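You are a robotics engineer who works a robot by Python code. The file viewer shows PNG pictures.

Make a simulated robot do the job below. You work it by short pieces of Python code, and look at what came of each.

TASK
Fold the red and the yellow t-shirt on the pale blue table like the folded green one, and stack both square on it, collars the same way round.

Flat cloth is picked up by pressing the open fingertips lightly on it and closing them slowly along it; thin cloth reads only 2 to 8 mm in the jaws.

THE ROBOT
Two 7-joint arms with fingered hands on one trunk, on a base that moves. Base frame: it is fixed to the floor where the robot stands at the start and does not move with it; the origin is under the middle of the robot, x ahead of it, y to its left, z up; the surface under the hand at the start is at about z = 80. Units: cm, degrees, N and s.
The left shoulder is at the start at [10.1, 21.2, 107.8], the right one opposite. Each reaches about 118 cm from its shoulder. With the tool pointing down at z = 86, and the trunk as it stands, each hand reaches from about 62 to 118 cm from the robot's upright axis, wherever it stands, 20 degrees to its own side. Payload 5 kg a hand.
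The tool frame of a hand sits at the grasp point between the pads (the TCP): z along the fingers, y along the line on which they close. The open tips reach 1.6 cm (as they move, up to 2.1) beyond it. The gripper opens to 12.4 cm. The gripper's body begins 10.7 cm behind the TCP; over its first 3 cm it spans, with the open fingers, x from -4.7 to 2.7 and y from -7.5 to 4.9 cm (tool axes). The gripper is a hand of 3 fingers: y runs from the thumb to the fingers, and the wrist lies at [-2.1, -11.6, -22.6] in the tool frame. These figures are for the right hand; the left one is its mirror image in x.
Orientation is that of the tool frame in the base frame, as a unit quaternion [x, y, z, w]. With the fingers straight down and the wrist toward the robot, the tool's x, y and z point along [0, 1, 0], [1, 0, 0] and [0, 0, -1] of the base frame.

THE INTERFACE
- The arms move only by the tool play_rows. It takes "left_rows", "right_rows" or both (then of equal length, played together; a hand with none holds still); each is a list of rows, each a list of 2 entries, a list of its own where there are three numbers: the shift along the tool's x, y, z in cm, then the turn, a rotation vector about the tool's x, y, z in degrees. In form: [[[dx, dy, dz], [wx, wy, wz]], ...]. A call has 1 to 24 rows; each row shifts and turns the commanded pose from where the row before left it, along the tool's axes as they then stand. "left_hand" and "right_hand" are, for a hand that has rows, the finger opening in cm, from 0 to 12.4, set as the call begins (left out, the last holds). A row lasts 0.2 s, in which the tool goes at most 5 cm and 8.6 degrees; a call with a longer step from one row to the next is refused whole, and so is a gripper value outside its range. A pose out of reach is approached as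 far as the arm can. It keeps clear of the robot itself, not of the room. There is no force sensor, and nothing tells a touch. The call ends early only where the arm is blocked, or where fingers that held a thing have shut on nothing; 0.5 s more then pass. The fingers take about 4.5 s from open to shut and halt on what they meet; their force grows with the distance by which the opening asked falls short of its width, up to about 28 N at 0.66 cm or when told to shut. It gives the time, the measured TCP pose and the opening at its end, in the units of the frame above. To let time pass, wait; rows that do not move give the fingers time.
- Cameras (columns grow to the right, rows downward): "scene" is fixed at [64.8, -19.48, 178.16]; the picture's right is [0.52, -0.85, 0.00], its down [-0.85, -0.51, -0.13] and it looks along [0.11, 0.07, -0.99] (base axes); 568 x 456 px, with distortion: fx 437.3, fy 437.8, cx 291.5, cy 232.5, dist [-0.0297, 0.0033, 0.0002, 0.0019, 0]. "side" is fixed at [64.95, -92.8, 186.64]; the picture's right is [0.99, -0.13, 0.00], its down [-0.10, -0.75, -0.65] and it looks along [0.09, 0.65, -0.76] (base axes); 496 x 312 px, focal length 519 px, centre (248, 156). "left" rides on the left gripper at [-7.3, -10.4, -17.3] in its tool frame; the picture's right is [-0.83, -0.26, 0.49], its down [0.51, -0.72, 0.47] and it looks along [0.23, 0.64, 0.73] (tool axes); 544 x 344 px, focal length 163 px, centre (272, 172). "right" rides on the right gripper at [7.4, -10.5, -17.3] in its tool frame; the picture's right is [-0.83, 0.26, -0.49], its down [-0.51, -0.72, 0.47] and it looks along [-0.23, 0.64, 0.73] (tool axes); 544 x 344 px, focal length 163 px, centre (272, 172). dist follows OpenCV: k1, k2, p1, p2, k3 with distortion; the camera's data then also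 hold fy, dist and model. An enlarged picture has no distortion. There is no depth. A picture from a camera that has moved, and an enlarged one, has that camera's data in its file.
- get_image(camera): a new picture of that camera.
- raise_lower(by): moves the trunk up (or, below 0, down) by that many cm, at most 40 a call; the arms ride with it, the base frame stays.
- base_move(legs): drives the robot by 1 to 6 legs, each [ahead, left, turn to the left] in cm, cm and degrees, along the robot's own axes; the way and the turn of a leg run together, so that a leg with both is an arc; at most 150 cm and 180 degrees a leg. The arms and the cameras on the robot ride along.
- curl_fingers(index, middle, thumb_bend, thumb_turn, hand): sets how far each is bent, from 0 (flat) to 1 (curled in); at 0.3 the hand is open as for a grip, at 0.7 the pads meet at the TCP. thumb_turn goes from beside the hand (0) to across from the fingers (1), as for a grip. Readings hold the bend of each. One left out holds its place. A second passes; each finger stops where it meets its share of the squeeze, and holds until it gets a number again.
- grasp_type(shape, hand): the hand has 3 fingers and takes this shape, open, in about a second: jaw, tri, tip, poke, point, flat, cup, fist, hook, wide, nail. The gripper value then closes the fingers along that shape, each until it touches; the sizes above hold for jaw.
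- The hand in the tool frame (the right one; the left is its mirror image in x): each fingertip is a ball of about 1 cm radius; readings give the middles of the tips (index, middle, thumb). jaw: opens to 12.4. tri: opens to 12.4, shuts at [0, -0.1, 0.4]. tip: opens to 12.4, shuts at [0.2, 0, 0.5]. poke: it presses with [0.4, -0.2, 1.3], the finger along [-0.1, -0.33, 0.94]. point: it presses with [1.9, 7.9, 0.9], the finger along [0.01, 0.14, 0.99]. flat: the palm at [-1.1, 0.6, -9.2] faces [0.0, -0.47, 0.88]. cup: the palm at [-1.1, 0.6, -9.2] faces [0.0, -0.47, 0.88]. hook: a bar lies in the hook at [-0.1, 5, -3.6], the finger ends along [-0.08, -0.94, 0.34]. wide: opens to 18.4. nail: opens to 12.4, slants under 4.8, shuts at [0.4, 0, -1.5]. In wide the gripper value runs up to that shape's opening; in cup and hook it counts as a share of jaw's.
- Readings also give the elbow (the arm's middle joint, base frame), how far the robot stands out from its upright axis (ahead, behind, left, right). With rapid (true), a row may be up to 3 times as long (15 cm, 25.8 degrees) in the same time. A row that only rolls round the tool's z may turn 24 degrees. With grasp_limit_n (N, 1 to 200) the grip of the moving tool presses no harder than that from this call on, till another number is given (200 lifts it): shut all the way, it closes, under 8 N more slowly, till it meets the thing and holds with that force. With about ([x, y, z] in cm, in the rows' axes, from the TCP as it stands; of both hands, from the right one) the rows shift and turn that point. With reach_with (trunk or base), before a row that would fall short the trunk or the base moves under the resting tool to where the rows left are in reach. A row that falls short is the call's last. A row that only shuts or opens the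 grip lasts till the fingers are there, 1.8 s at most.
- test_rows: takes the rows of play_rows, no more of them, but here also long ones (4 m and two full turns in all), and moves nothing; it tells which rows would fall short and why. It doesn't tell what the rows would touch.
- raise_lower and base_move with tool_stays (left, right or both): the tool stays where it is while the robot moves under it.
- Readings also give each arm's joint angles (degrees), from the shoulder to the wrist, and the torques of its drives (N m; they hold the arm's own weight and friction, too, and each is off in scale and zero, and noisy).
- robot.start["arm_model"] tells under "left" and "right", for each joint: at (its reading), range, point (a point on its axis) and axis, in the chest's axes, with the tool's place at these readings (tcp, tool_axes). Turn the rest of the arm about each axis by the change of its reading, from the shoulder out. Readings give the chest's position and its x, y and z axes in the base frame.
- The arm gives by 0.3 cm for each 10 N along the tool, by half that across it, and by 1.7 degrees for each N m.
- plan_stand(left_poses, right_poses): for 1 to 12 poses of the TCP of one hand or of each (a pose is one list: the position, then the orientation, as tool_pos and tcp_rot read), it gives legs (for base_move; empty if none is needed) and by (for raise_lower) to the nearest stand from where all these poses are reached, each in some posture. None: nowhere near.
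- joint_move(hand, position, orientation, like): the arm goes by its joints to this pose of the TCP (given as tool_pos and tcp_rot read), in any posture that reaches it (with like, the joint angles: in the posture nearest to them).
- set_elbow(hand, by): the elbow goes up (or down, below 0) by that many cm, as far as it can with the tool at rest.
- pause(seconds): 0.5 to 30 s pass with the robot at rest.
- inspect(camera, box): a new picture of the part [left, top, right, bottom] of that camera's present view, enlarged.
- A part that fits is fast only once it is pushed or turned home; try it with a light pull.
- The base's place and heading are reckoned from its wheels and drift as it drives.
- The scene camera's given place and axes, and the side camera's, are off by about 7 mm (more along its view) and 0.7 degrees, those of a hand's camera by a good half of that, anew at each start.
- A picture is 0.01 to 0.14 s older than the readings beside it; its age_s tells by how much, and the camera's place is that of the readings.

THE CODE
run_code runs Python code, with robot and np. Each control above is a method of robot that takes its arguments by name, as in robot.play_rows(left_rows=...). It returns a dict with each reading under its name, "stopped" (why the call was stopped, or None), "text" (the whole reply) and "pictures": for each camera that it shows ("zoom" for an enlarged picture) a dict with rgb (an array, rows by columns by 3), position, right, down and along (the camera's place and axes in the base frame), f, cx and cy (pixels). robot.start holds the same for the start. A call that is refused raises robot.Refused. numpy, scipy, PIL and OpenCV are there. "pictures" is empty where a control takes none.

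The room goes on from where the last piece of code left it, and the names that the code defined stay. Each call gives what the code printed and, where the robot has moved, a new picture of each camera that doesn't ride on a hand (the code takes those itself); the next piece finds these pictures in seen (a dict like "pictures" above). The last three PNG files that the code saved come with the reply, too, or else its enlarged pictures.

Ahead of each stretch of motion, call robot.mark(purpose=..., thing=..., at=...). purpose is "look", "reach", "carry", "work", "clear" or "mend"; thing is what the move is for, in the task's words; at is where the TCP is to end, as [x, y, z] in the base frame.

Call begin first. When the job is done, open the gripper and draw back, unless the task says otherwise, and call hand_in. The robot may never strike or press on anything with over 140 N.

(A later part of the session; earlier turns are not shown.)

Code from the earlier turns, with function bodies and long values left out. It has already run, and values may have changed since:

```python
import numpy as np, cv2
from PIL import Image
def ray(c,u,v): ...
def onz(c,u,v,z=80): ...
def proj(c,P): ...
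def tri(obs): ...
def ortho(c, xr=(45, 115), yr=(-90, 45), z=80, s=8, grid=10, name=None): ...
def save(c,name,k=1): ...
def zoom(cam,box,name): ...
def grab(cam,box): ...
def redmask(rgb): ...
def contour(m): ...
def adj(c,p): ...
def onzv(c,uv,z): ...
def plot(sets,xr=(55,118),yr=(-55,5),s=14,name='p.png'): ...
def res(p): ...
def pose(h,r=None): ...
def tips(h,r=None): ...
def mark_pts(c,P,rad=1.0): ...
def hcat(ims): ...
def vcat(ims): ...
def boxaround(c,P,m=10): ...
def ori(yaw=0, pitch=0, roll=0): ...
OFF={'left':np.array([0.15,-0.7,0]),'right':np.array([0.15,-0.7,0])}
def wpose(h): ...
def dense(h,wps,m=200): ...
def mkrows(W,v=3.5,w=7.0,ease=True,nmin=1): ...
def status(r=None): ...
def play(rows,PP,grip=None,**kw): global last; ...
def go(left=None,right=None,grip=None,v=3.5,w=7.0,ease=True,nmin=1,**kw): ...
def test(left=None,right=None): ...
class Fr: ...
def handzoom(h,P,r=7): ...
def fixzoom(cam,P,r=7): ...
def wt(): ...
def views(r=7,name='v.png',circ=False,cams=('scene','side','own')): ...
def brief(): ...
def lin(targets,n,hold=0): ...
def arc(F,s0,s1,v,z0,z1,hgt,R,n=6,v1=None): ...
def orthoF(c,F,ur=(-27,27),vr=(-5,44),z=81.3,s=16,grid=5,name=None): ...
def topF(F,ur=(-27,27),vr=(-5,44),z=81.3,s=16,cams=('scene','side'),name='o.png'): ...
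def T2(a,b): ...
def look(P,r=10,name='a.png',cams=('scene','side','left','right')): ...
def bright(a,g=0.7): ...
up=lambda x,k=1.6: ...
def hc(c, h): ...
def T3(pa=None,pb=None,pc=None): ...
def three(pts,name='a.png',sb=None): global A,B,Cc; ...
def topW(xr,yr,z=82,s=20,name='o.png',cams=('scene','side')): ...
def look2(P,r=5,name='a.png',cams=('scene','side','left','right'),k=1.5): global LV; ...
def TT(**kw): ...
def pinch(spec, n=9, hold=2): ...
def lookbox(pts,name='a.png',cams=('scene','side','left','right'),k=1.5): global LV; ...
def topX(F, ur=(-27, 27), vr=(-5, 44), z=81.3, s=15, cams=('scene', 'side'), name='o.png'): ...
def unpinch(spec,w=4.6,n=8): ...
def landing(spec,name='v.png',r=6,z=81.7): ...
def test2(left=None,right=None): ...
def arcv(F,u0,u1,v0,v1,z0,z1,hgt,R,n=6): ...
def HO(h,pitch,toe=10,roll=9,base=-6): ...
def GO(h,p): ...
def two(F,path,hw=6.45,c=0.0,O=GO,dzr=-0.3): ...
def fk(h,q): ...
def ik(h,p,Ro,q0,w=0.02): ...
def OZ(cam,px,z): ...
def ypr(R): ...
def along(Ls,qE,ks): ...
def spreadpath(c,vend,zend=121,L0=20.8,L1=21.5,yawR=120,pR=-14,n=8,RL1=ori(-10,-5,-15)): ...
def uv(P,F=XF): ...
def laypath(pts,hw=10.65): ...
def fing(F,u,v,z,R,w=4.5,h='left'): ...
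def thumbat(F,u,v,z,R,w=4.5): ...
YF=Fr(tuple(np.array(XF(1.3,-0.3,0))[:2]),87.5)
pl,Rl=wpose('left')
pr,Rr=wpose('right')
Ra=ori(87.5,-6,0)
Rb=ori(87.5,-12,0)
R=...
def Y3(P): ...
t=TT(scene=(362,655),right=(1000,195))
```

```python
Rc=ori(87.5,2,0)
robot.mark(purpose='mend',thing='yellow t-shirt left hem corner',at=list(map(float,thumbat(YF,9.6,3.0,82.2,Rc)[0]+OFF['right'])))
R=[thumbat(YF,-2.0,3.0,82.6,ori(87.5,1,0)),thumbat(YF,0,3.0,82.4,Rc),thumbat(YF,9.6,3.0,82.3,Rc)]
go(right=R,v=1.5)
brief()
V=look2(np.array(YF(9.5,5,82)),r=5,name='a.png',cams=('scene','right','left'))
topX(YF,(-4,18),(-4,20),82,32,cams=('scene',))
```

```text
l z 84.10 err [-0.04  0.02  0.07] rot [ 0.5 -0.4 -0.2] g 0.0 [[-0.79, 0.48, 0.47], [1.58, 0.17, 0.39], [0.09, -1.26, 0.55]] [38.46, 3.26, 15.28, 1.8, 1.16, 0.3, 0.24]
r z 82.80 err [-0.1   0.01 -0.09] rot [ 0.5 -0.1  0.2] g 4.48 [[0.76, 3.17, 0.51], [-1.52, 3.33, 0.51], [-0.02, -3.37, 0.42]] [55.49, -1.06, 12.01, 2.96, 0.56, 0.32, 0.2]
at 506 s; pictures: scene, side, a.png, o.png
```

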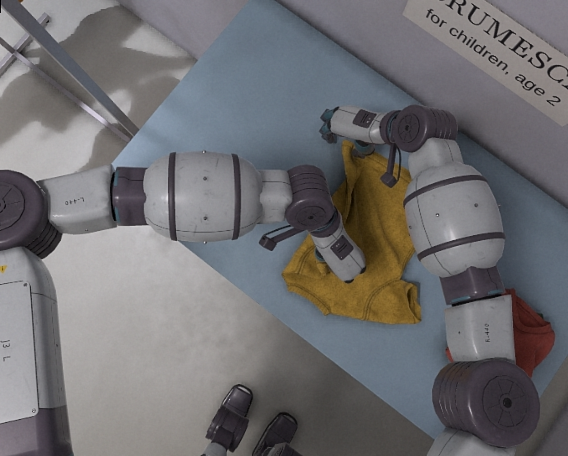

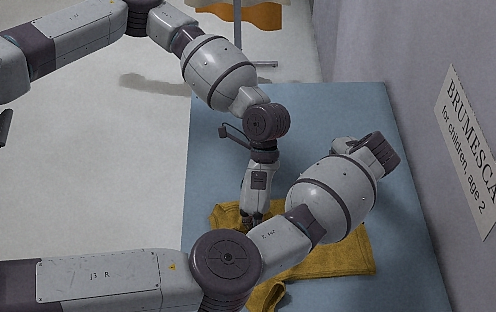

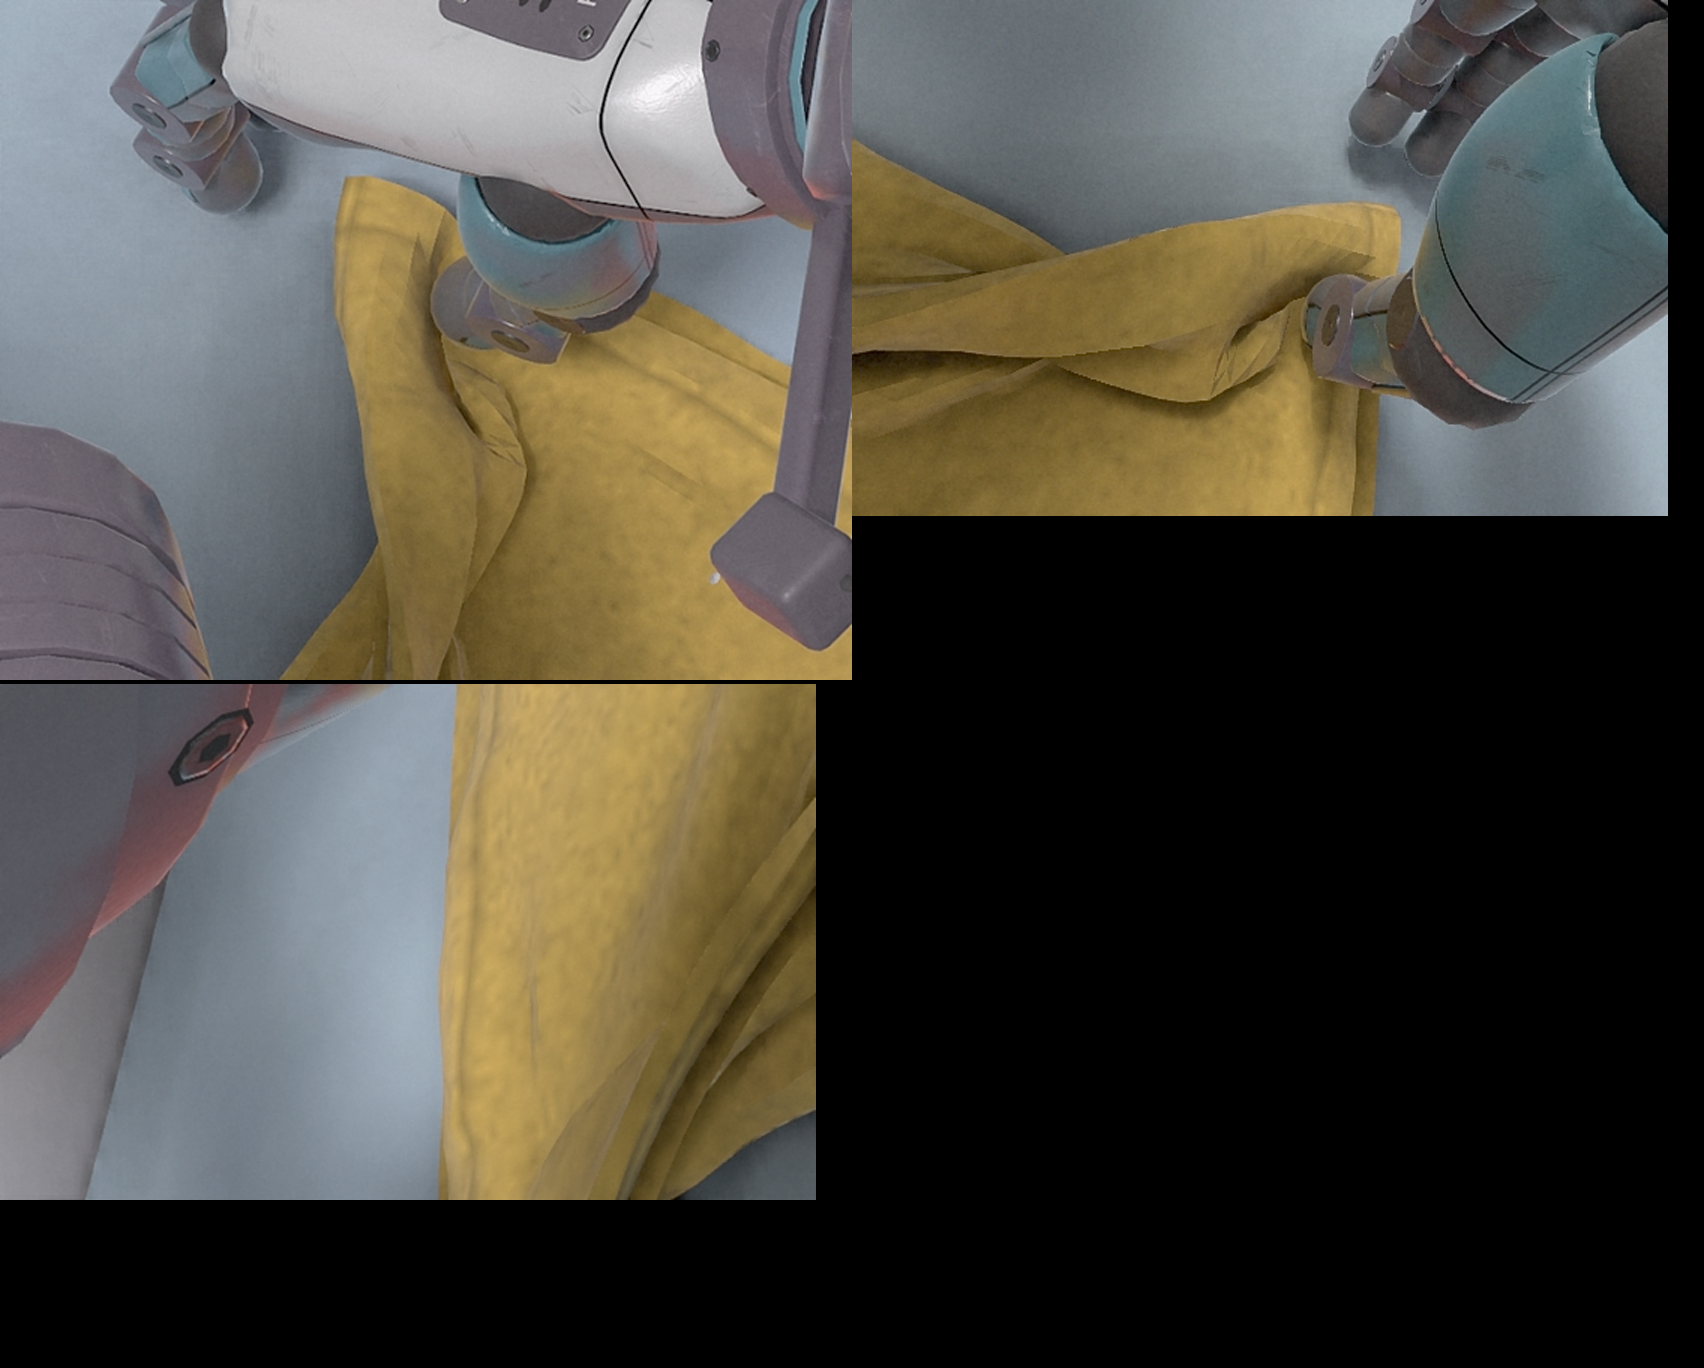

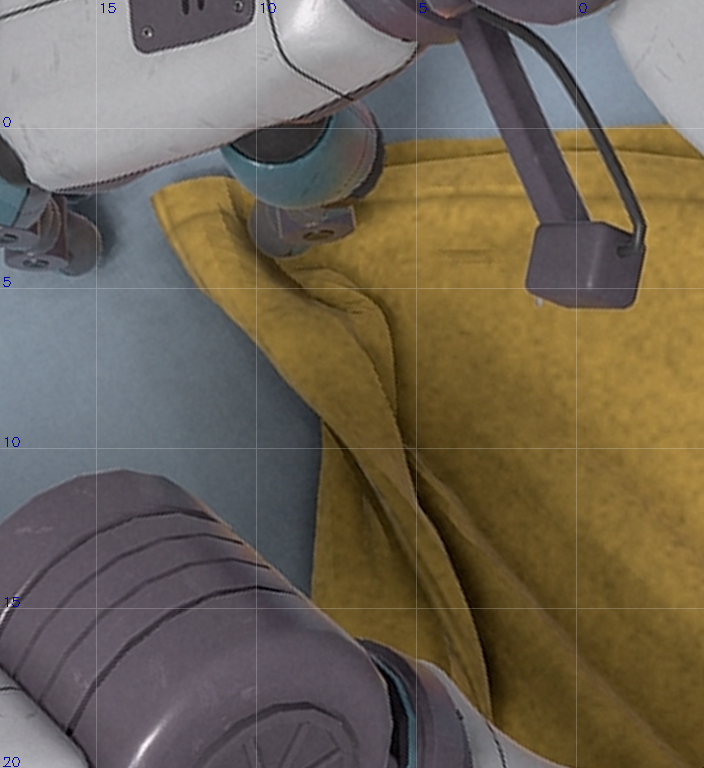

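```python
t=TT(scene=(345,178),right=(1398,207));print('corner',Y3(t),t[1])
t=TT(scene=(338,315),right=(1250,216));print('seam',Y3(t),t[1])
t=TT(scene=(445,210),right=(1398,265));print('hem',Y3(t),t[1])
t=TT(scene=(525,465),right=(1205,402));print('lobe',Y3(t),t[1])
t=TT(scene=(225,178),right=(1378,115));print('index',Y3(t),t[1])
t=TT(scene=(465,305),right=(1330,305));print('thumb',Y3(t),t[1])
print([Y3(p) for p in tips('right')-OFF['right']])
V=look2(np.array(YF(12,3,82)),r=3,name='a.png',cams=('scene','right'))
p=robot.get_image(camera='left')['pictures']['left'];Image.fromarray(cv2.resize(bright(p['rgb']),None,fx=2.5,fy=2.5,interpolation=cv2.INTER_CUBIC)).save('b.png')
```

```text
corner [np.float64(13.2), np.float64(2.4), 82.8] [[1.4, -1.5], [-1.2, -0.7]]
seam [np.float64(11.5), np.float64(5.7), 81.7] [[-7.6, 22.8], [17.7, 1.5]]
hem [np.float64(10.8), np.float64(2.3), 83.8] [[-1.7, 1.3], [1.4, 0.9]]
lobe [np.float64(6.1), np.float64(5.6), 81.8] [[-0.9, 2.9], [2.9, -0.1]]
index [np.float64(15.4), np.float64(4.3), 83.7] [[-0.1, -0.0], [0.1, 0.0]]
thumb [np.float64(9.3), np.float64(3.5), 82.8] [[-1.7, 1.7], [1.7, 0.9]]
[[np.float64(16.1), np.float64(3.8), np.float64(82.3)], [np.float64(16.3), np.float64(1.6), np.float64(82.3)], [np.float64(9.6), np.float64(3.1), np.float64(82.2)]]
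at 506 s; pictures: a.png, b.png
```

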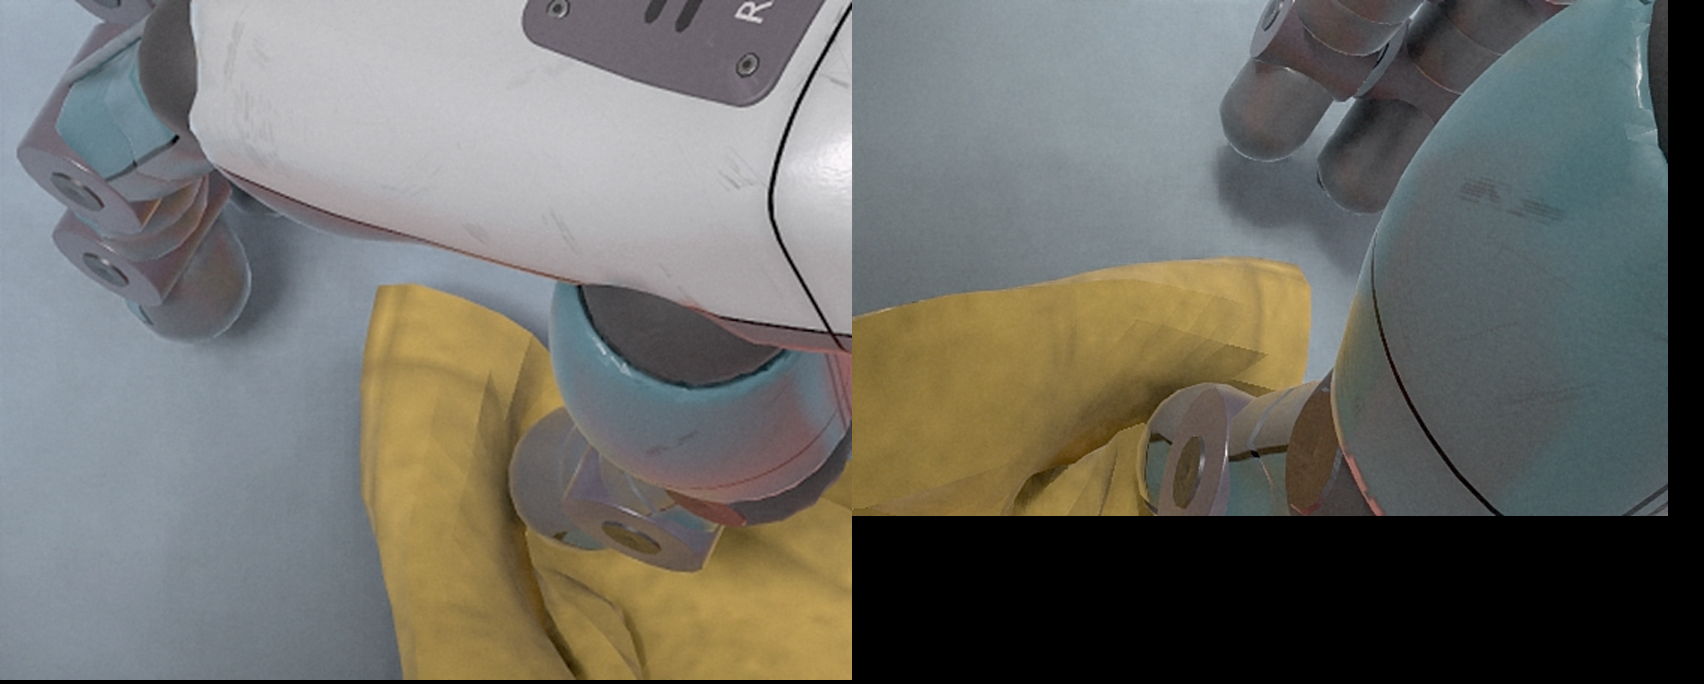

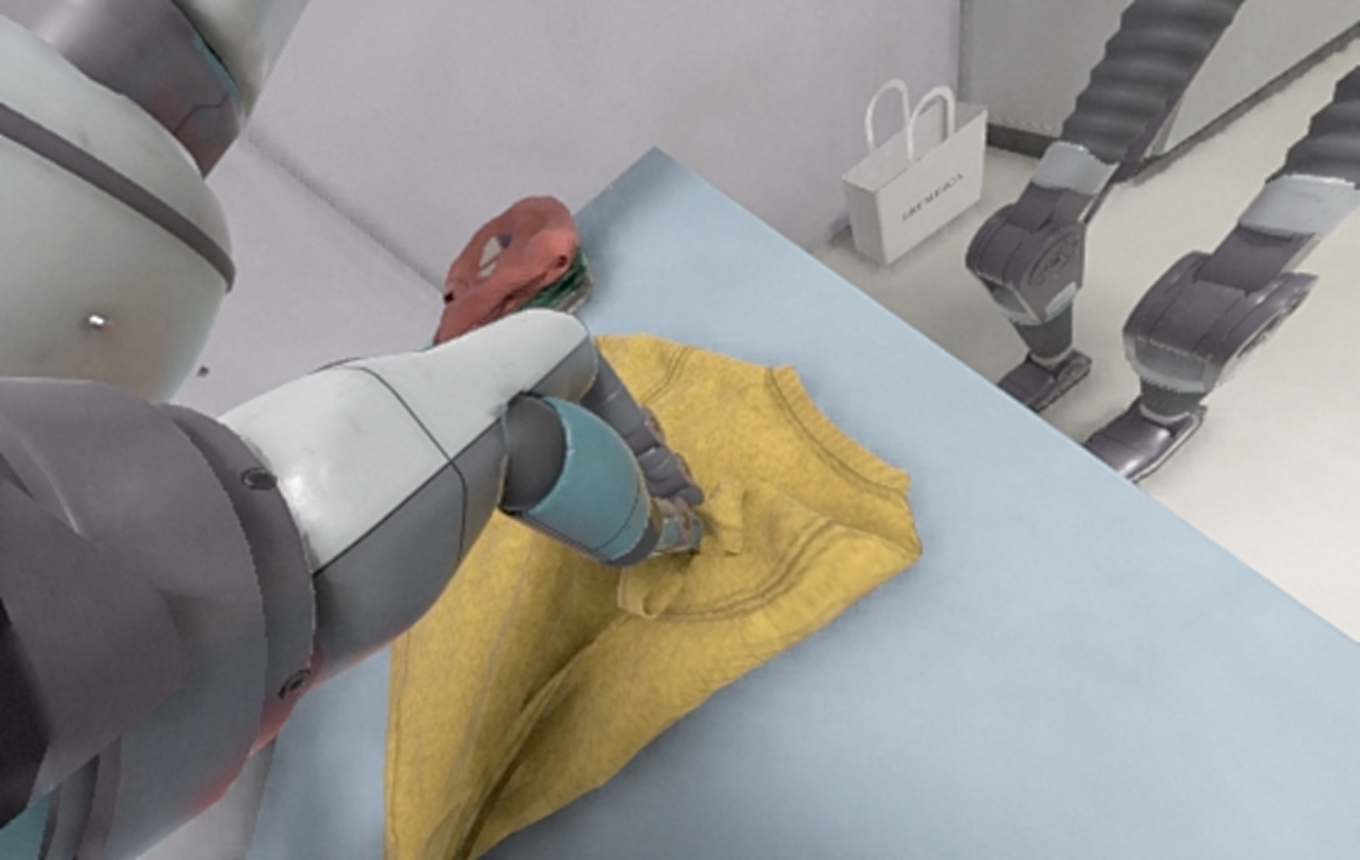

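```python
Rd=ori(92,-17,0)
play(*lin({'right':thumbat(YF,9.8,3.8,82.85,Rd,w=2.7)},5),grip={'right':2.7})
brief();print([Y3(p) for p in tips('right')-OFF['right']])
Re=ori(92,-24,0)
play(*lin({'right':thumbat(YF,10.1,3.8,82.6,Re,w=0)},6,hold=2),grip={'right':0})
brief();print([Y3(p) for p in tips('right')-OFF['right']])
V=look2(np.array(YF(10.5,4,82)),r=3.5,name='a.png',cams=('scene','right'))
```

```text
l z 84.10 err [-0.06  0.07  0.06] rot [ 0.4 -0.4 -0.2] g 0.0 [[-0.79, 0.48, 0.47], [1.58, 0.17, 0.39], [0.09, -1.26, 0.55]] [38.5, 3.27, 15.67, 2.18, 1.29, 0.35, 0.21]
r z 82.50 err [-0.07  0.04 -0.14] rot [ 0.1 -0.1  0.2] g 2.64 [[0.79, 1.55, 0.38], [-1.57, 2.2, 0.4], [0.04, -1.99, 0.16]] [55.19, -1.76, 9.34, 0.04, 0.18, -0.1, 0.24]
[[np.float64(13.6), np.float64(5.0), np.float64(81.5)], [np.float64(14.4), np.float64(2.6), np.float64(81.3)], [np.float64(10.3), np.float64(4.0), np.float64(82.8)]]
l z 84.10 err [-0.05  0.02  0.05] rot [ 0.4 -0.4 -0.2] g 0.0 [[-0.79, 0.48, 0.47], [1.58, 0.17, 0.39], [0.09, -1.26, 0.55]] [38.75, 3.14, 15.36, 1.85, 1.22, 0.26, 0.24]
r z 82.50 err [-0.05  0.07 -0.16] rot [ 0.1 -0.2  0.3] g 0.24 [[1.64, 0.21, 0.31], [-1.52, 0.74, 0.17], [-0.1, -0.41, -0.07]] [54.32, -1.76, 7.65, -0.97, 0.19, -0.36, 0.01]
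[[np.float64(11.3), np.float64(5.6), np.float64(82.0)], [np.float64(12.0), np.float64(2.5), np.float64(81.9)], [np.float64(11.0), np.float64(3.8), np.float64(82.6)]]
at 511 s; pictures: scene, side, a.png
```

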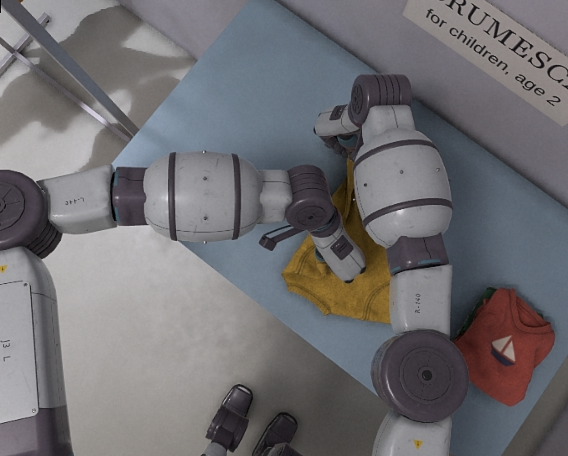

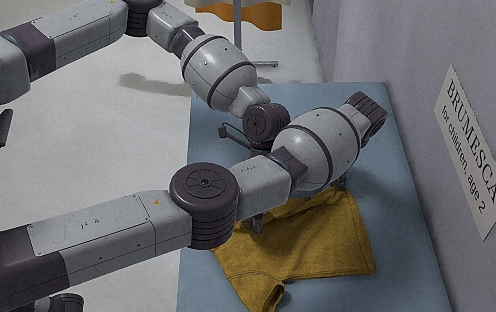

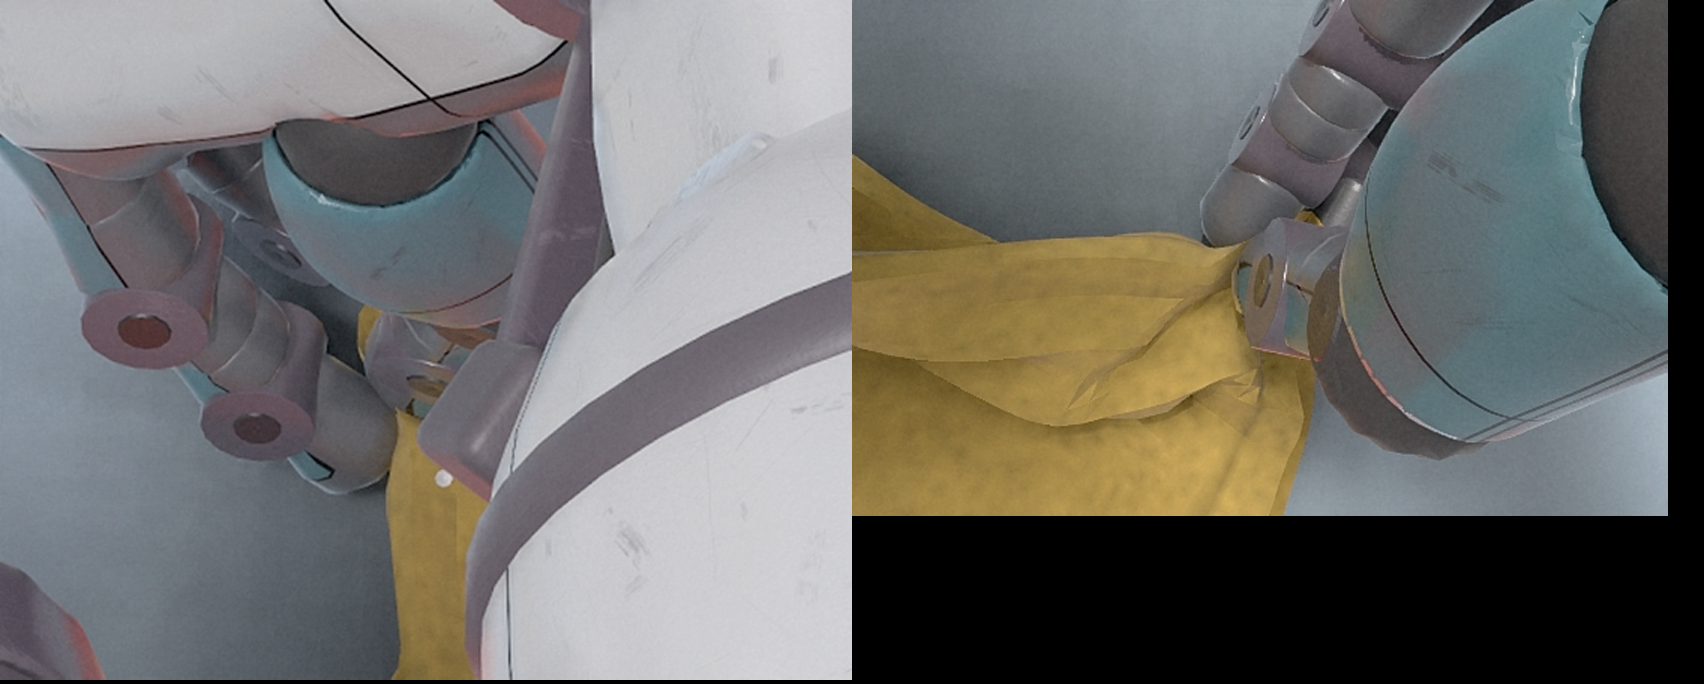

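```python
pr,Rr=wpose('right');ur,vr_=uv(pr,YF);print(ur,vr_)
R=arc(YF,ur,4.9,vr_,pr[2],83.4,2.8,lambda k:ori(92-4.5*k,-24+26*k,0),n=6,v1=1.9)
go(right=R,v=1.3)
brief()
V=look2(np.array(YF(6,5,82)),r=5,name='a.png',cams=('scene','right','left'))
topX(YF,(-4,18),(-4,20),82,32,cams=('scene',))
```

```text
11.3 3.9
l z 84.10 err [-0.04 -0.01  0.09] rot [ 0.5 -0.4 -0.2] g 0.0 [[-0.79, 0.48, 0.47], [1.58, 0.17, 0.39], [0.09, -1.26, 0.55]] [38.52, 2.71, 15.31, 1.58, 1.18, 0.24, 0.28]
r z 83.40 err [-0.11  0.   -0.1 ] rot [ 0.2 -0.3 -0.2] g 0.0 [[0.75, 0.54, 0.48], [-1.74, 1.02, 0.5], [-0.5, -0.52, 0.09]] [56.86, -0.13, 13.51, 2.62, 0.58, 0.21, 0.32]
at 519 s; pictures: scene, side, a.png, o.png
```

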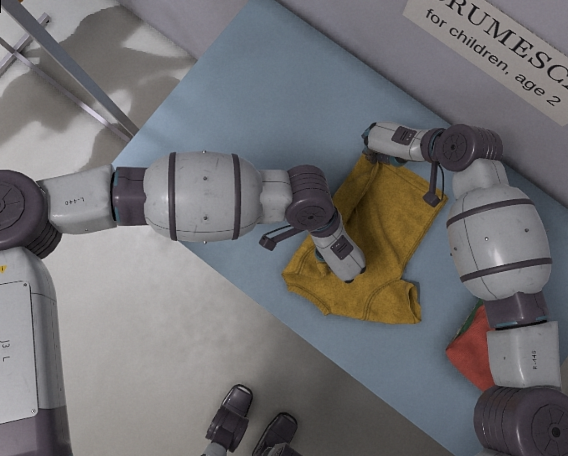

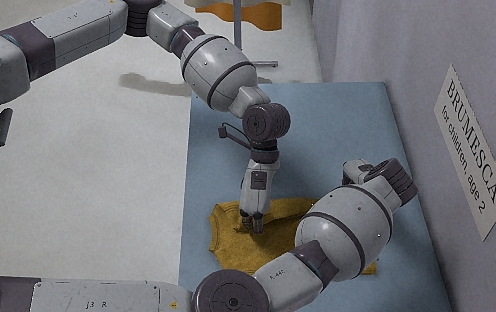

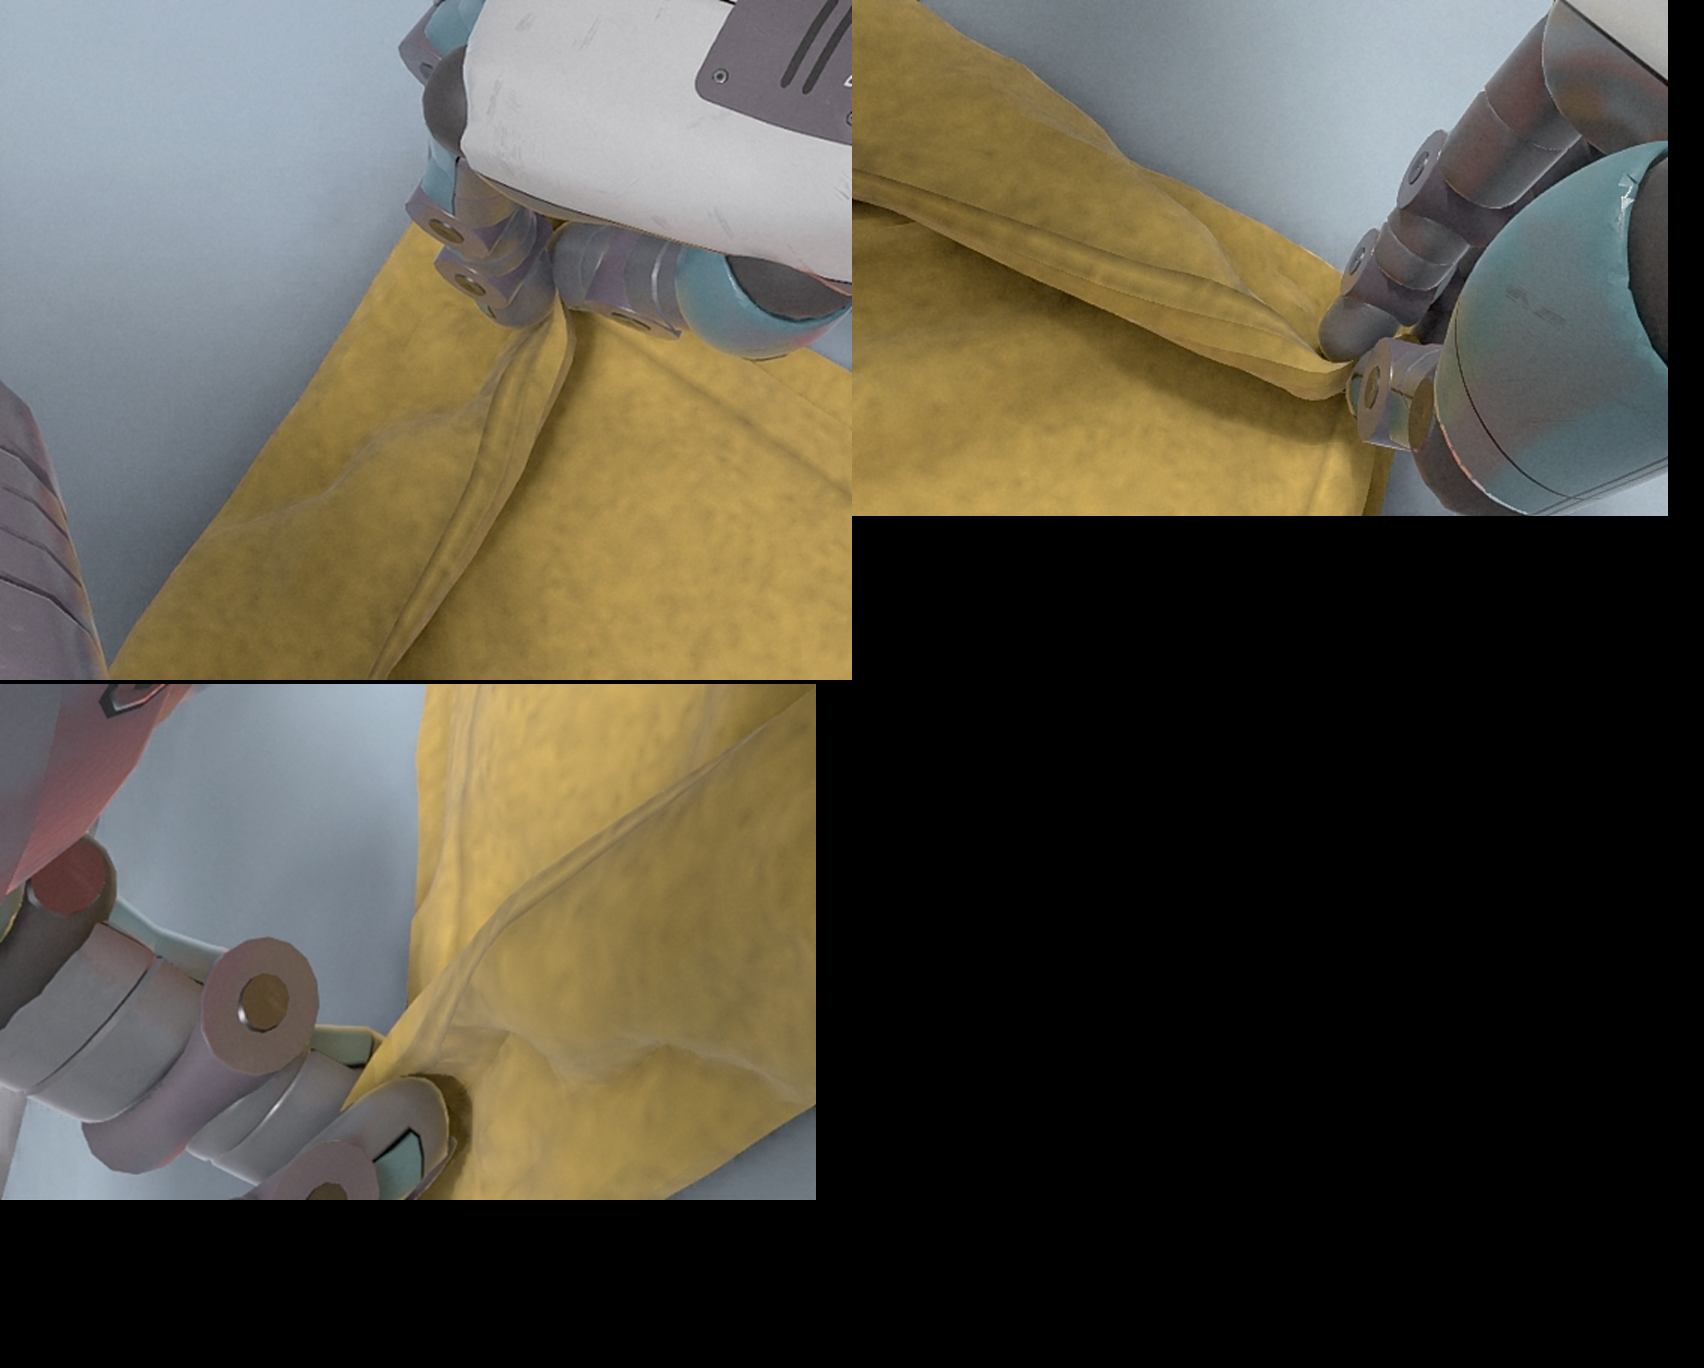

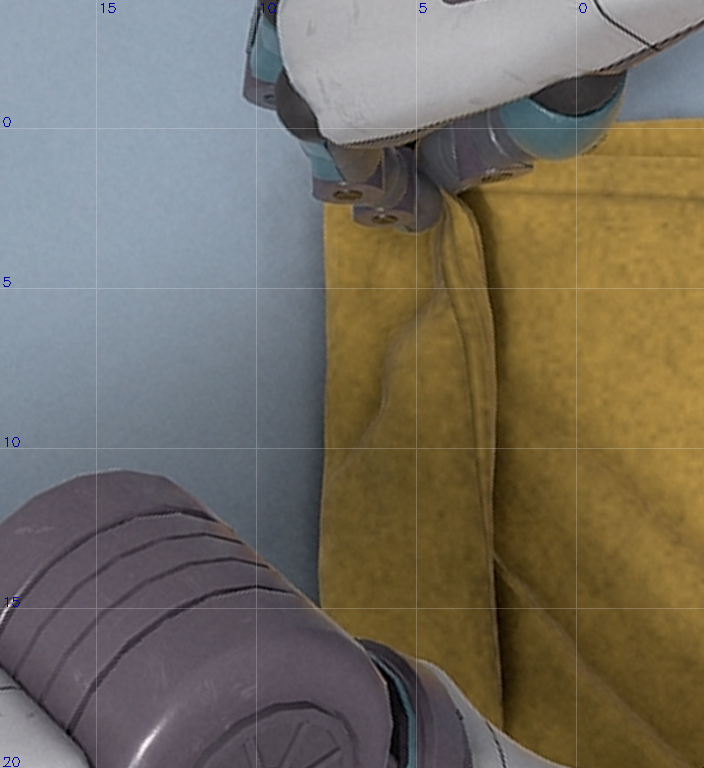

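```python
robot.mark(purpose='clear',thing='yellow t-shirt left side',at=list(map(float,np.array(YF(1,2,84))+OFF['right'])))
pl,Rl=wpose('left');pr,Rr=wpose('right')
play(*lin({'right':(np.array(YF(2.6,1.9,83.6)),ori(87.5,-8,0)),'left':(np.array(YF(-2.2,27.3,84.0)),ori(-102,8,0))},8),grip={'left':4.5,'right':3.5})
brief()
V=look2(np.array(YF(0,27,82)),r=6,name='a.png',cams=('scene','left','right','side'))
topX(YF,(-25,20),(-5,42),81.8,16,cams=('scene',))
```

```text
l z 84.00 err [-0.02 -0.04  0.  ] rot [ 0.4 -0.3 -0.1] g 4.6 [[-0.82, 3.2, 0.49], [1.52, 3.23, 0.4], [0.03, -3.42, 0.35]] [38.6, 4.41, 15.55, 2.44, 1.37, 0.25, 0.26]
r z 83.60 err [-0.09 -0.   -0.14] rot [ 0.3 -0.2  0. ] g 3.56 [[0.83, 2.81, 0.53], [-1.61, 2.65, 0.5], [0.0, -2.78, 0.36]] [56.53, 0.54, 12.83, 1.04, 0.48, 0.01, 0.16]
at 521 s; pictures: scene, side, a.png, o.png
```

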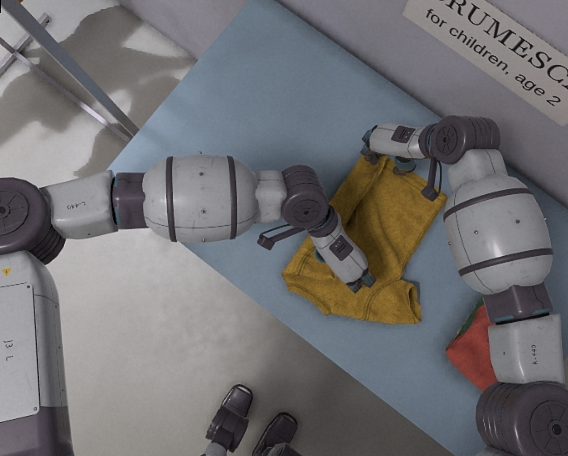

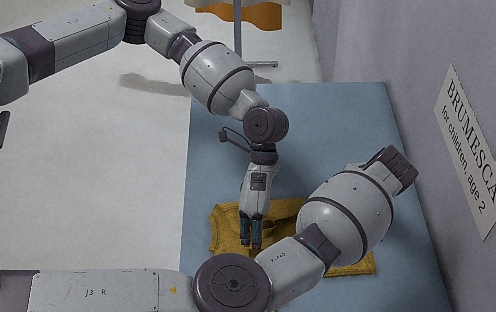

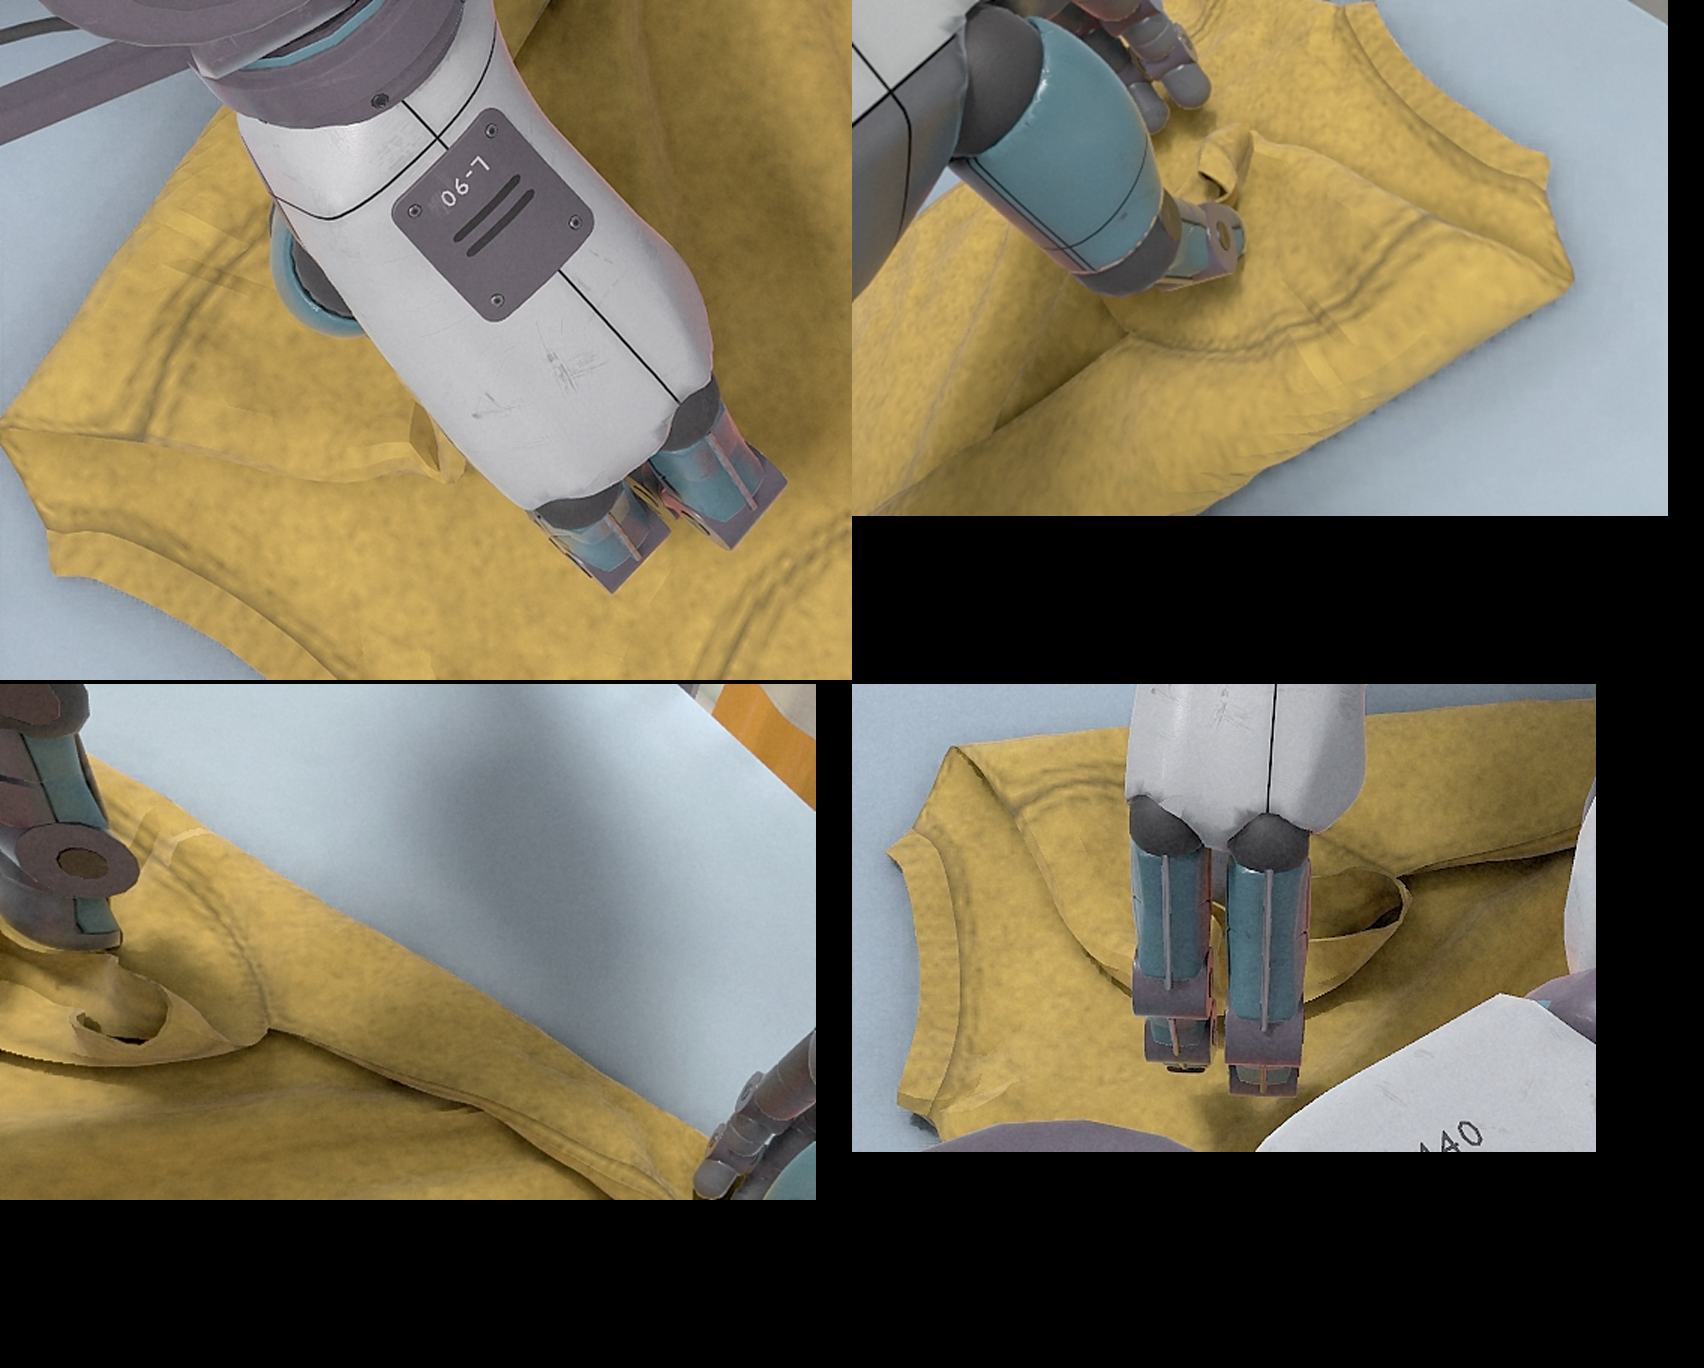

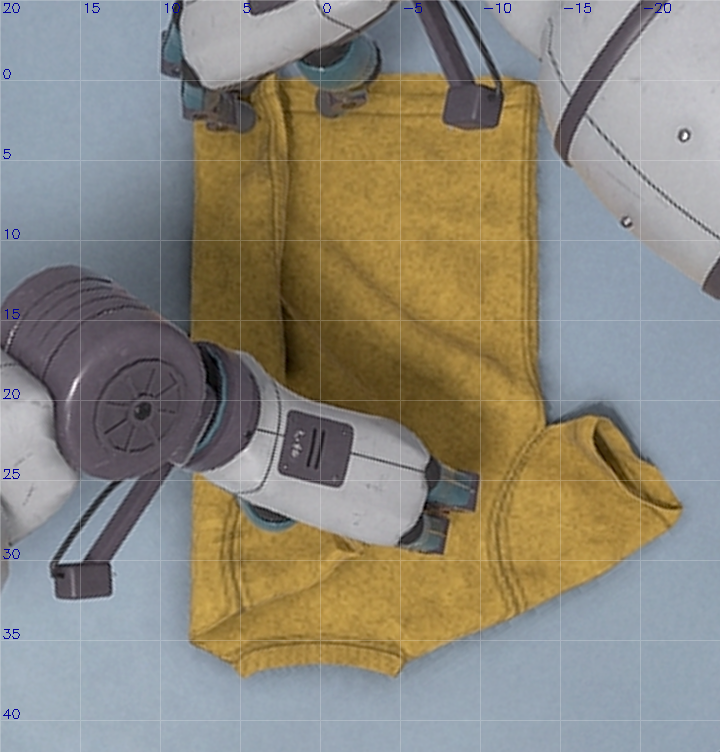

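```python
Rt=ori(-100,10,0);RC=ori(-70,-2,0);RH=ori(87.5,0,0)
L=[thumbat(YF,-1.5,25.8,83.4,Rt),thumbat(YF,-5.8,24.4,83.0,Rt),thumbat(YF,-7.5,24.2,85.5,ori(-95,6,0)),(np.array(YF(-16,25,88)),ori(-80,0,0)),fing(YF,-22.2,24.0,85.6,RC)]
R=[(np.array(YF(1.6,1.9,84.0)),ori(87.5,-8,0)),(np.array(YF(0,2.0,86.0)),ori(87.5,-6,0)),(np.array(YF(-3,2.2,86.5)),ori(87.5,-4,0)),(np.array(YF(-8,2.5,86)),ori(87.5,-2,0)),fing(YF,-6.6,2.8,84,RH,w=7,h='right')]
r=test2(L,R)
if 'every row is in reach' in r['text']:
    robot.mark(purpose='reach',thing='yellow t-shirt right cuff and hem corner',at=list(map(float,fing(YF,-22.2,24,81.5,RC)[0]+OFF['left'])))
    go(left=L[:2],right=R[:2],v=1.5,ease=False)
    go(left=L[2:],right=R[2:],v=3.0,grip={'right':7})
    status()
    topX(YF,(-27,15),(-5,42),81.8,16)
    landing(['left','right'],z=81.6)
```

```text
every row is in reach
left fingertips at the last pose, as now bent (base frame): [[75.7, -48.0, 85.5], [77.9, -47.2, 85.6], [74.2, -41.5, 86.0]]
right fingertips at the last pose, as now bent (base frame): [[96.6, -34.4, 83.9], [99.0, -34.6, 83.9], [97.1, -40.0, 84.1]]
left world [ 74.6  -44.05  86.14] err [ 0.07 -0.03 -0.07] 0.6deg grip 4.6 q [119.5, 30.7, -107.3, 109.0, 76.4, -40.0, 14.3] elb [62.28, 6.8, 121.78]
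    tips [[74.92, -47.31, 85.51], [77.13, -46.54, 85.62], [73.45, -40.82, 85.93]] tau [41.52, 0.65, 15.94, 0.37, 0.12, 1.01, 0.19]
right world [ 97.12 -36.63  84.53] err [-0.14  0.01  0.03] 0.4deg grip 6.76 q [106.6, 24.8, -87.4, 64.5, 111.7, -60.4, -58.0] elb [62.69, -73.79, 113.01]
    tips [[96.53, -32.09, 83.89], [98.88, -32.2, 84.01], [96.92, -41.15, 84.16]] tau [53.69, 2.86, 16.53, 1.93, 0.77, 0.02, 0.28]
at 525 s; pictures: scene, side, o.png, v.png
```

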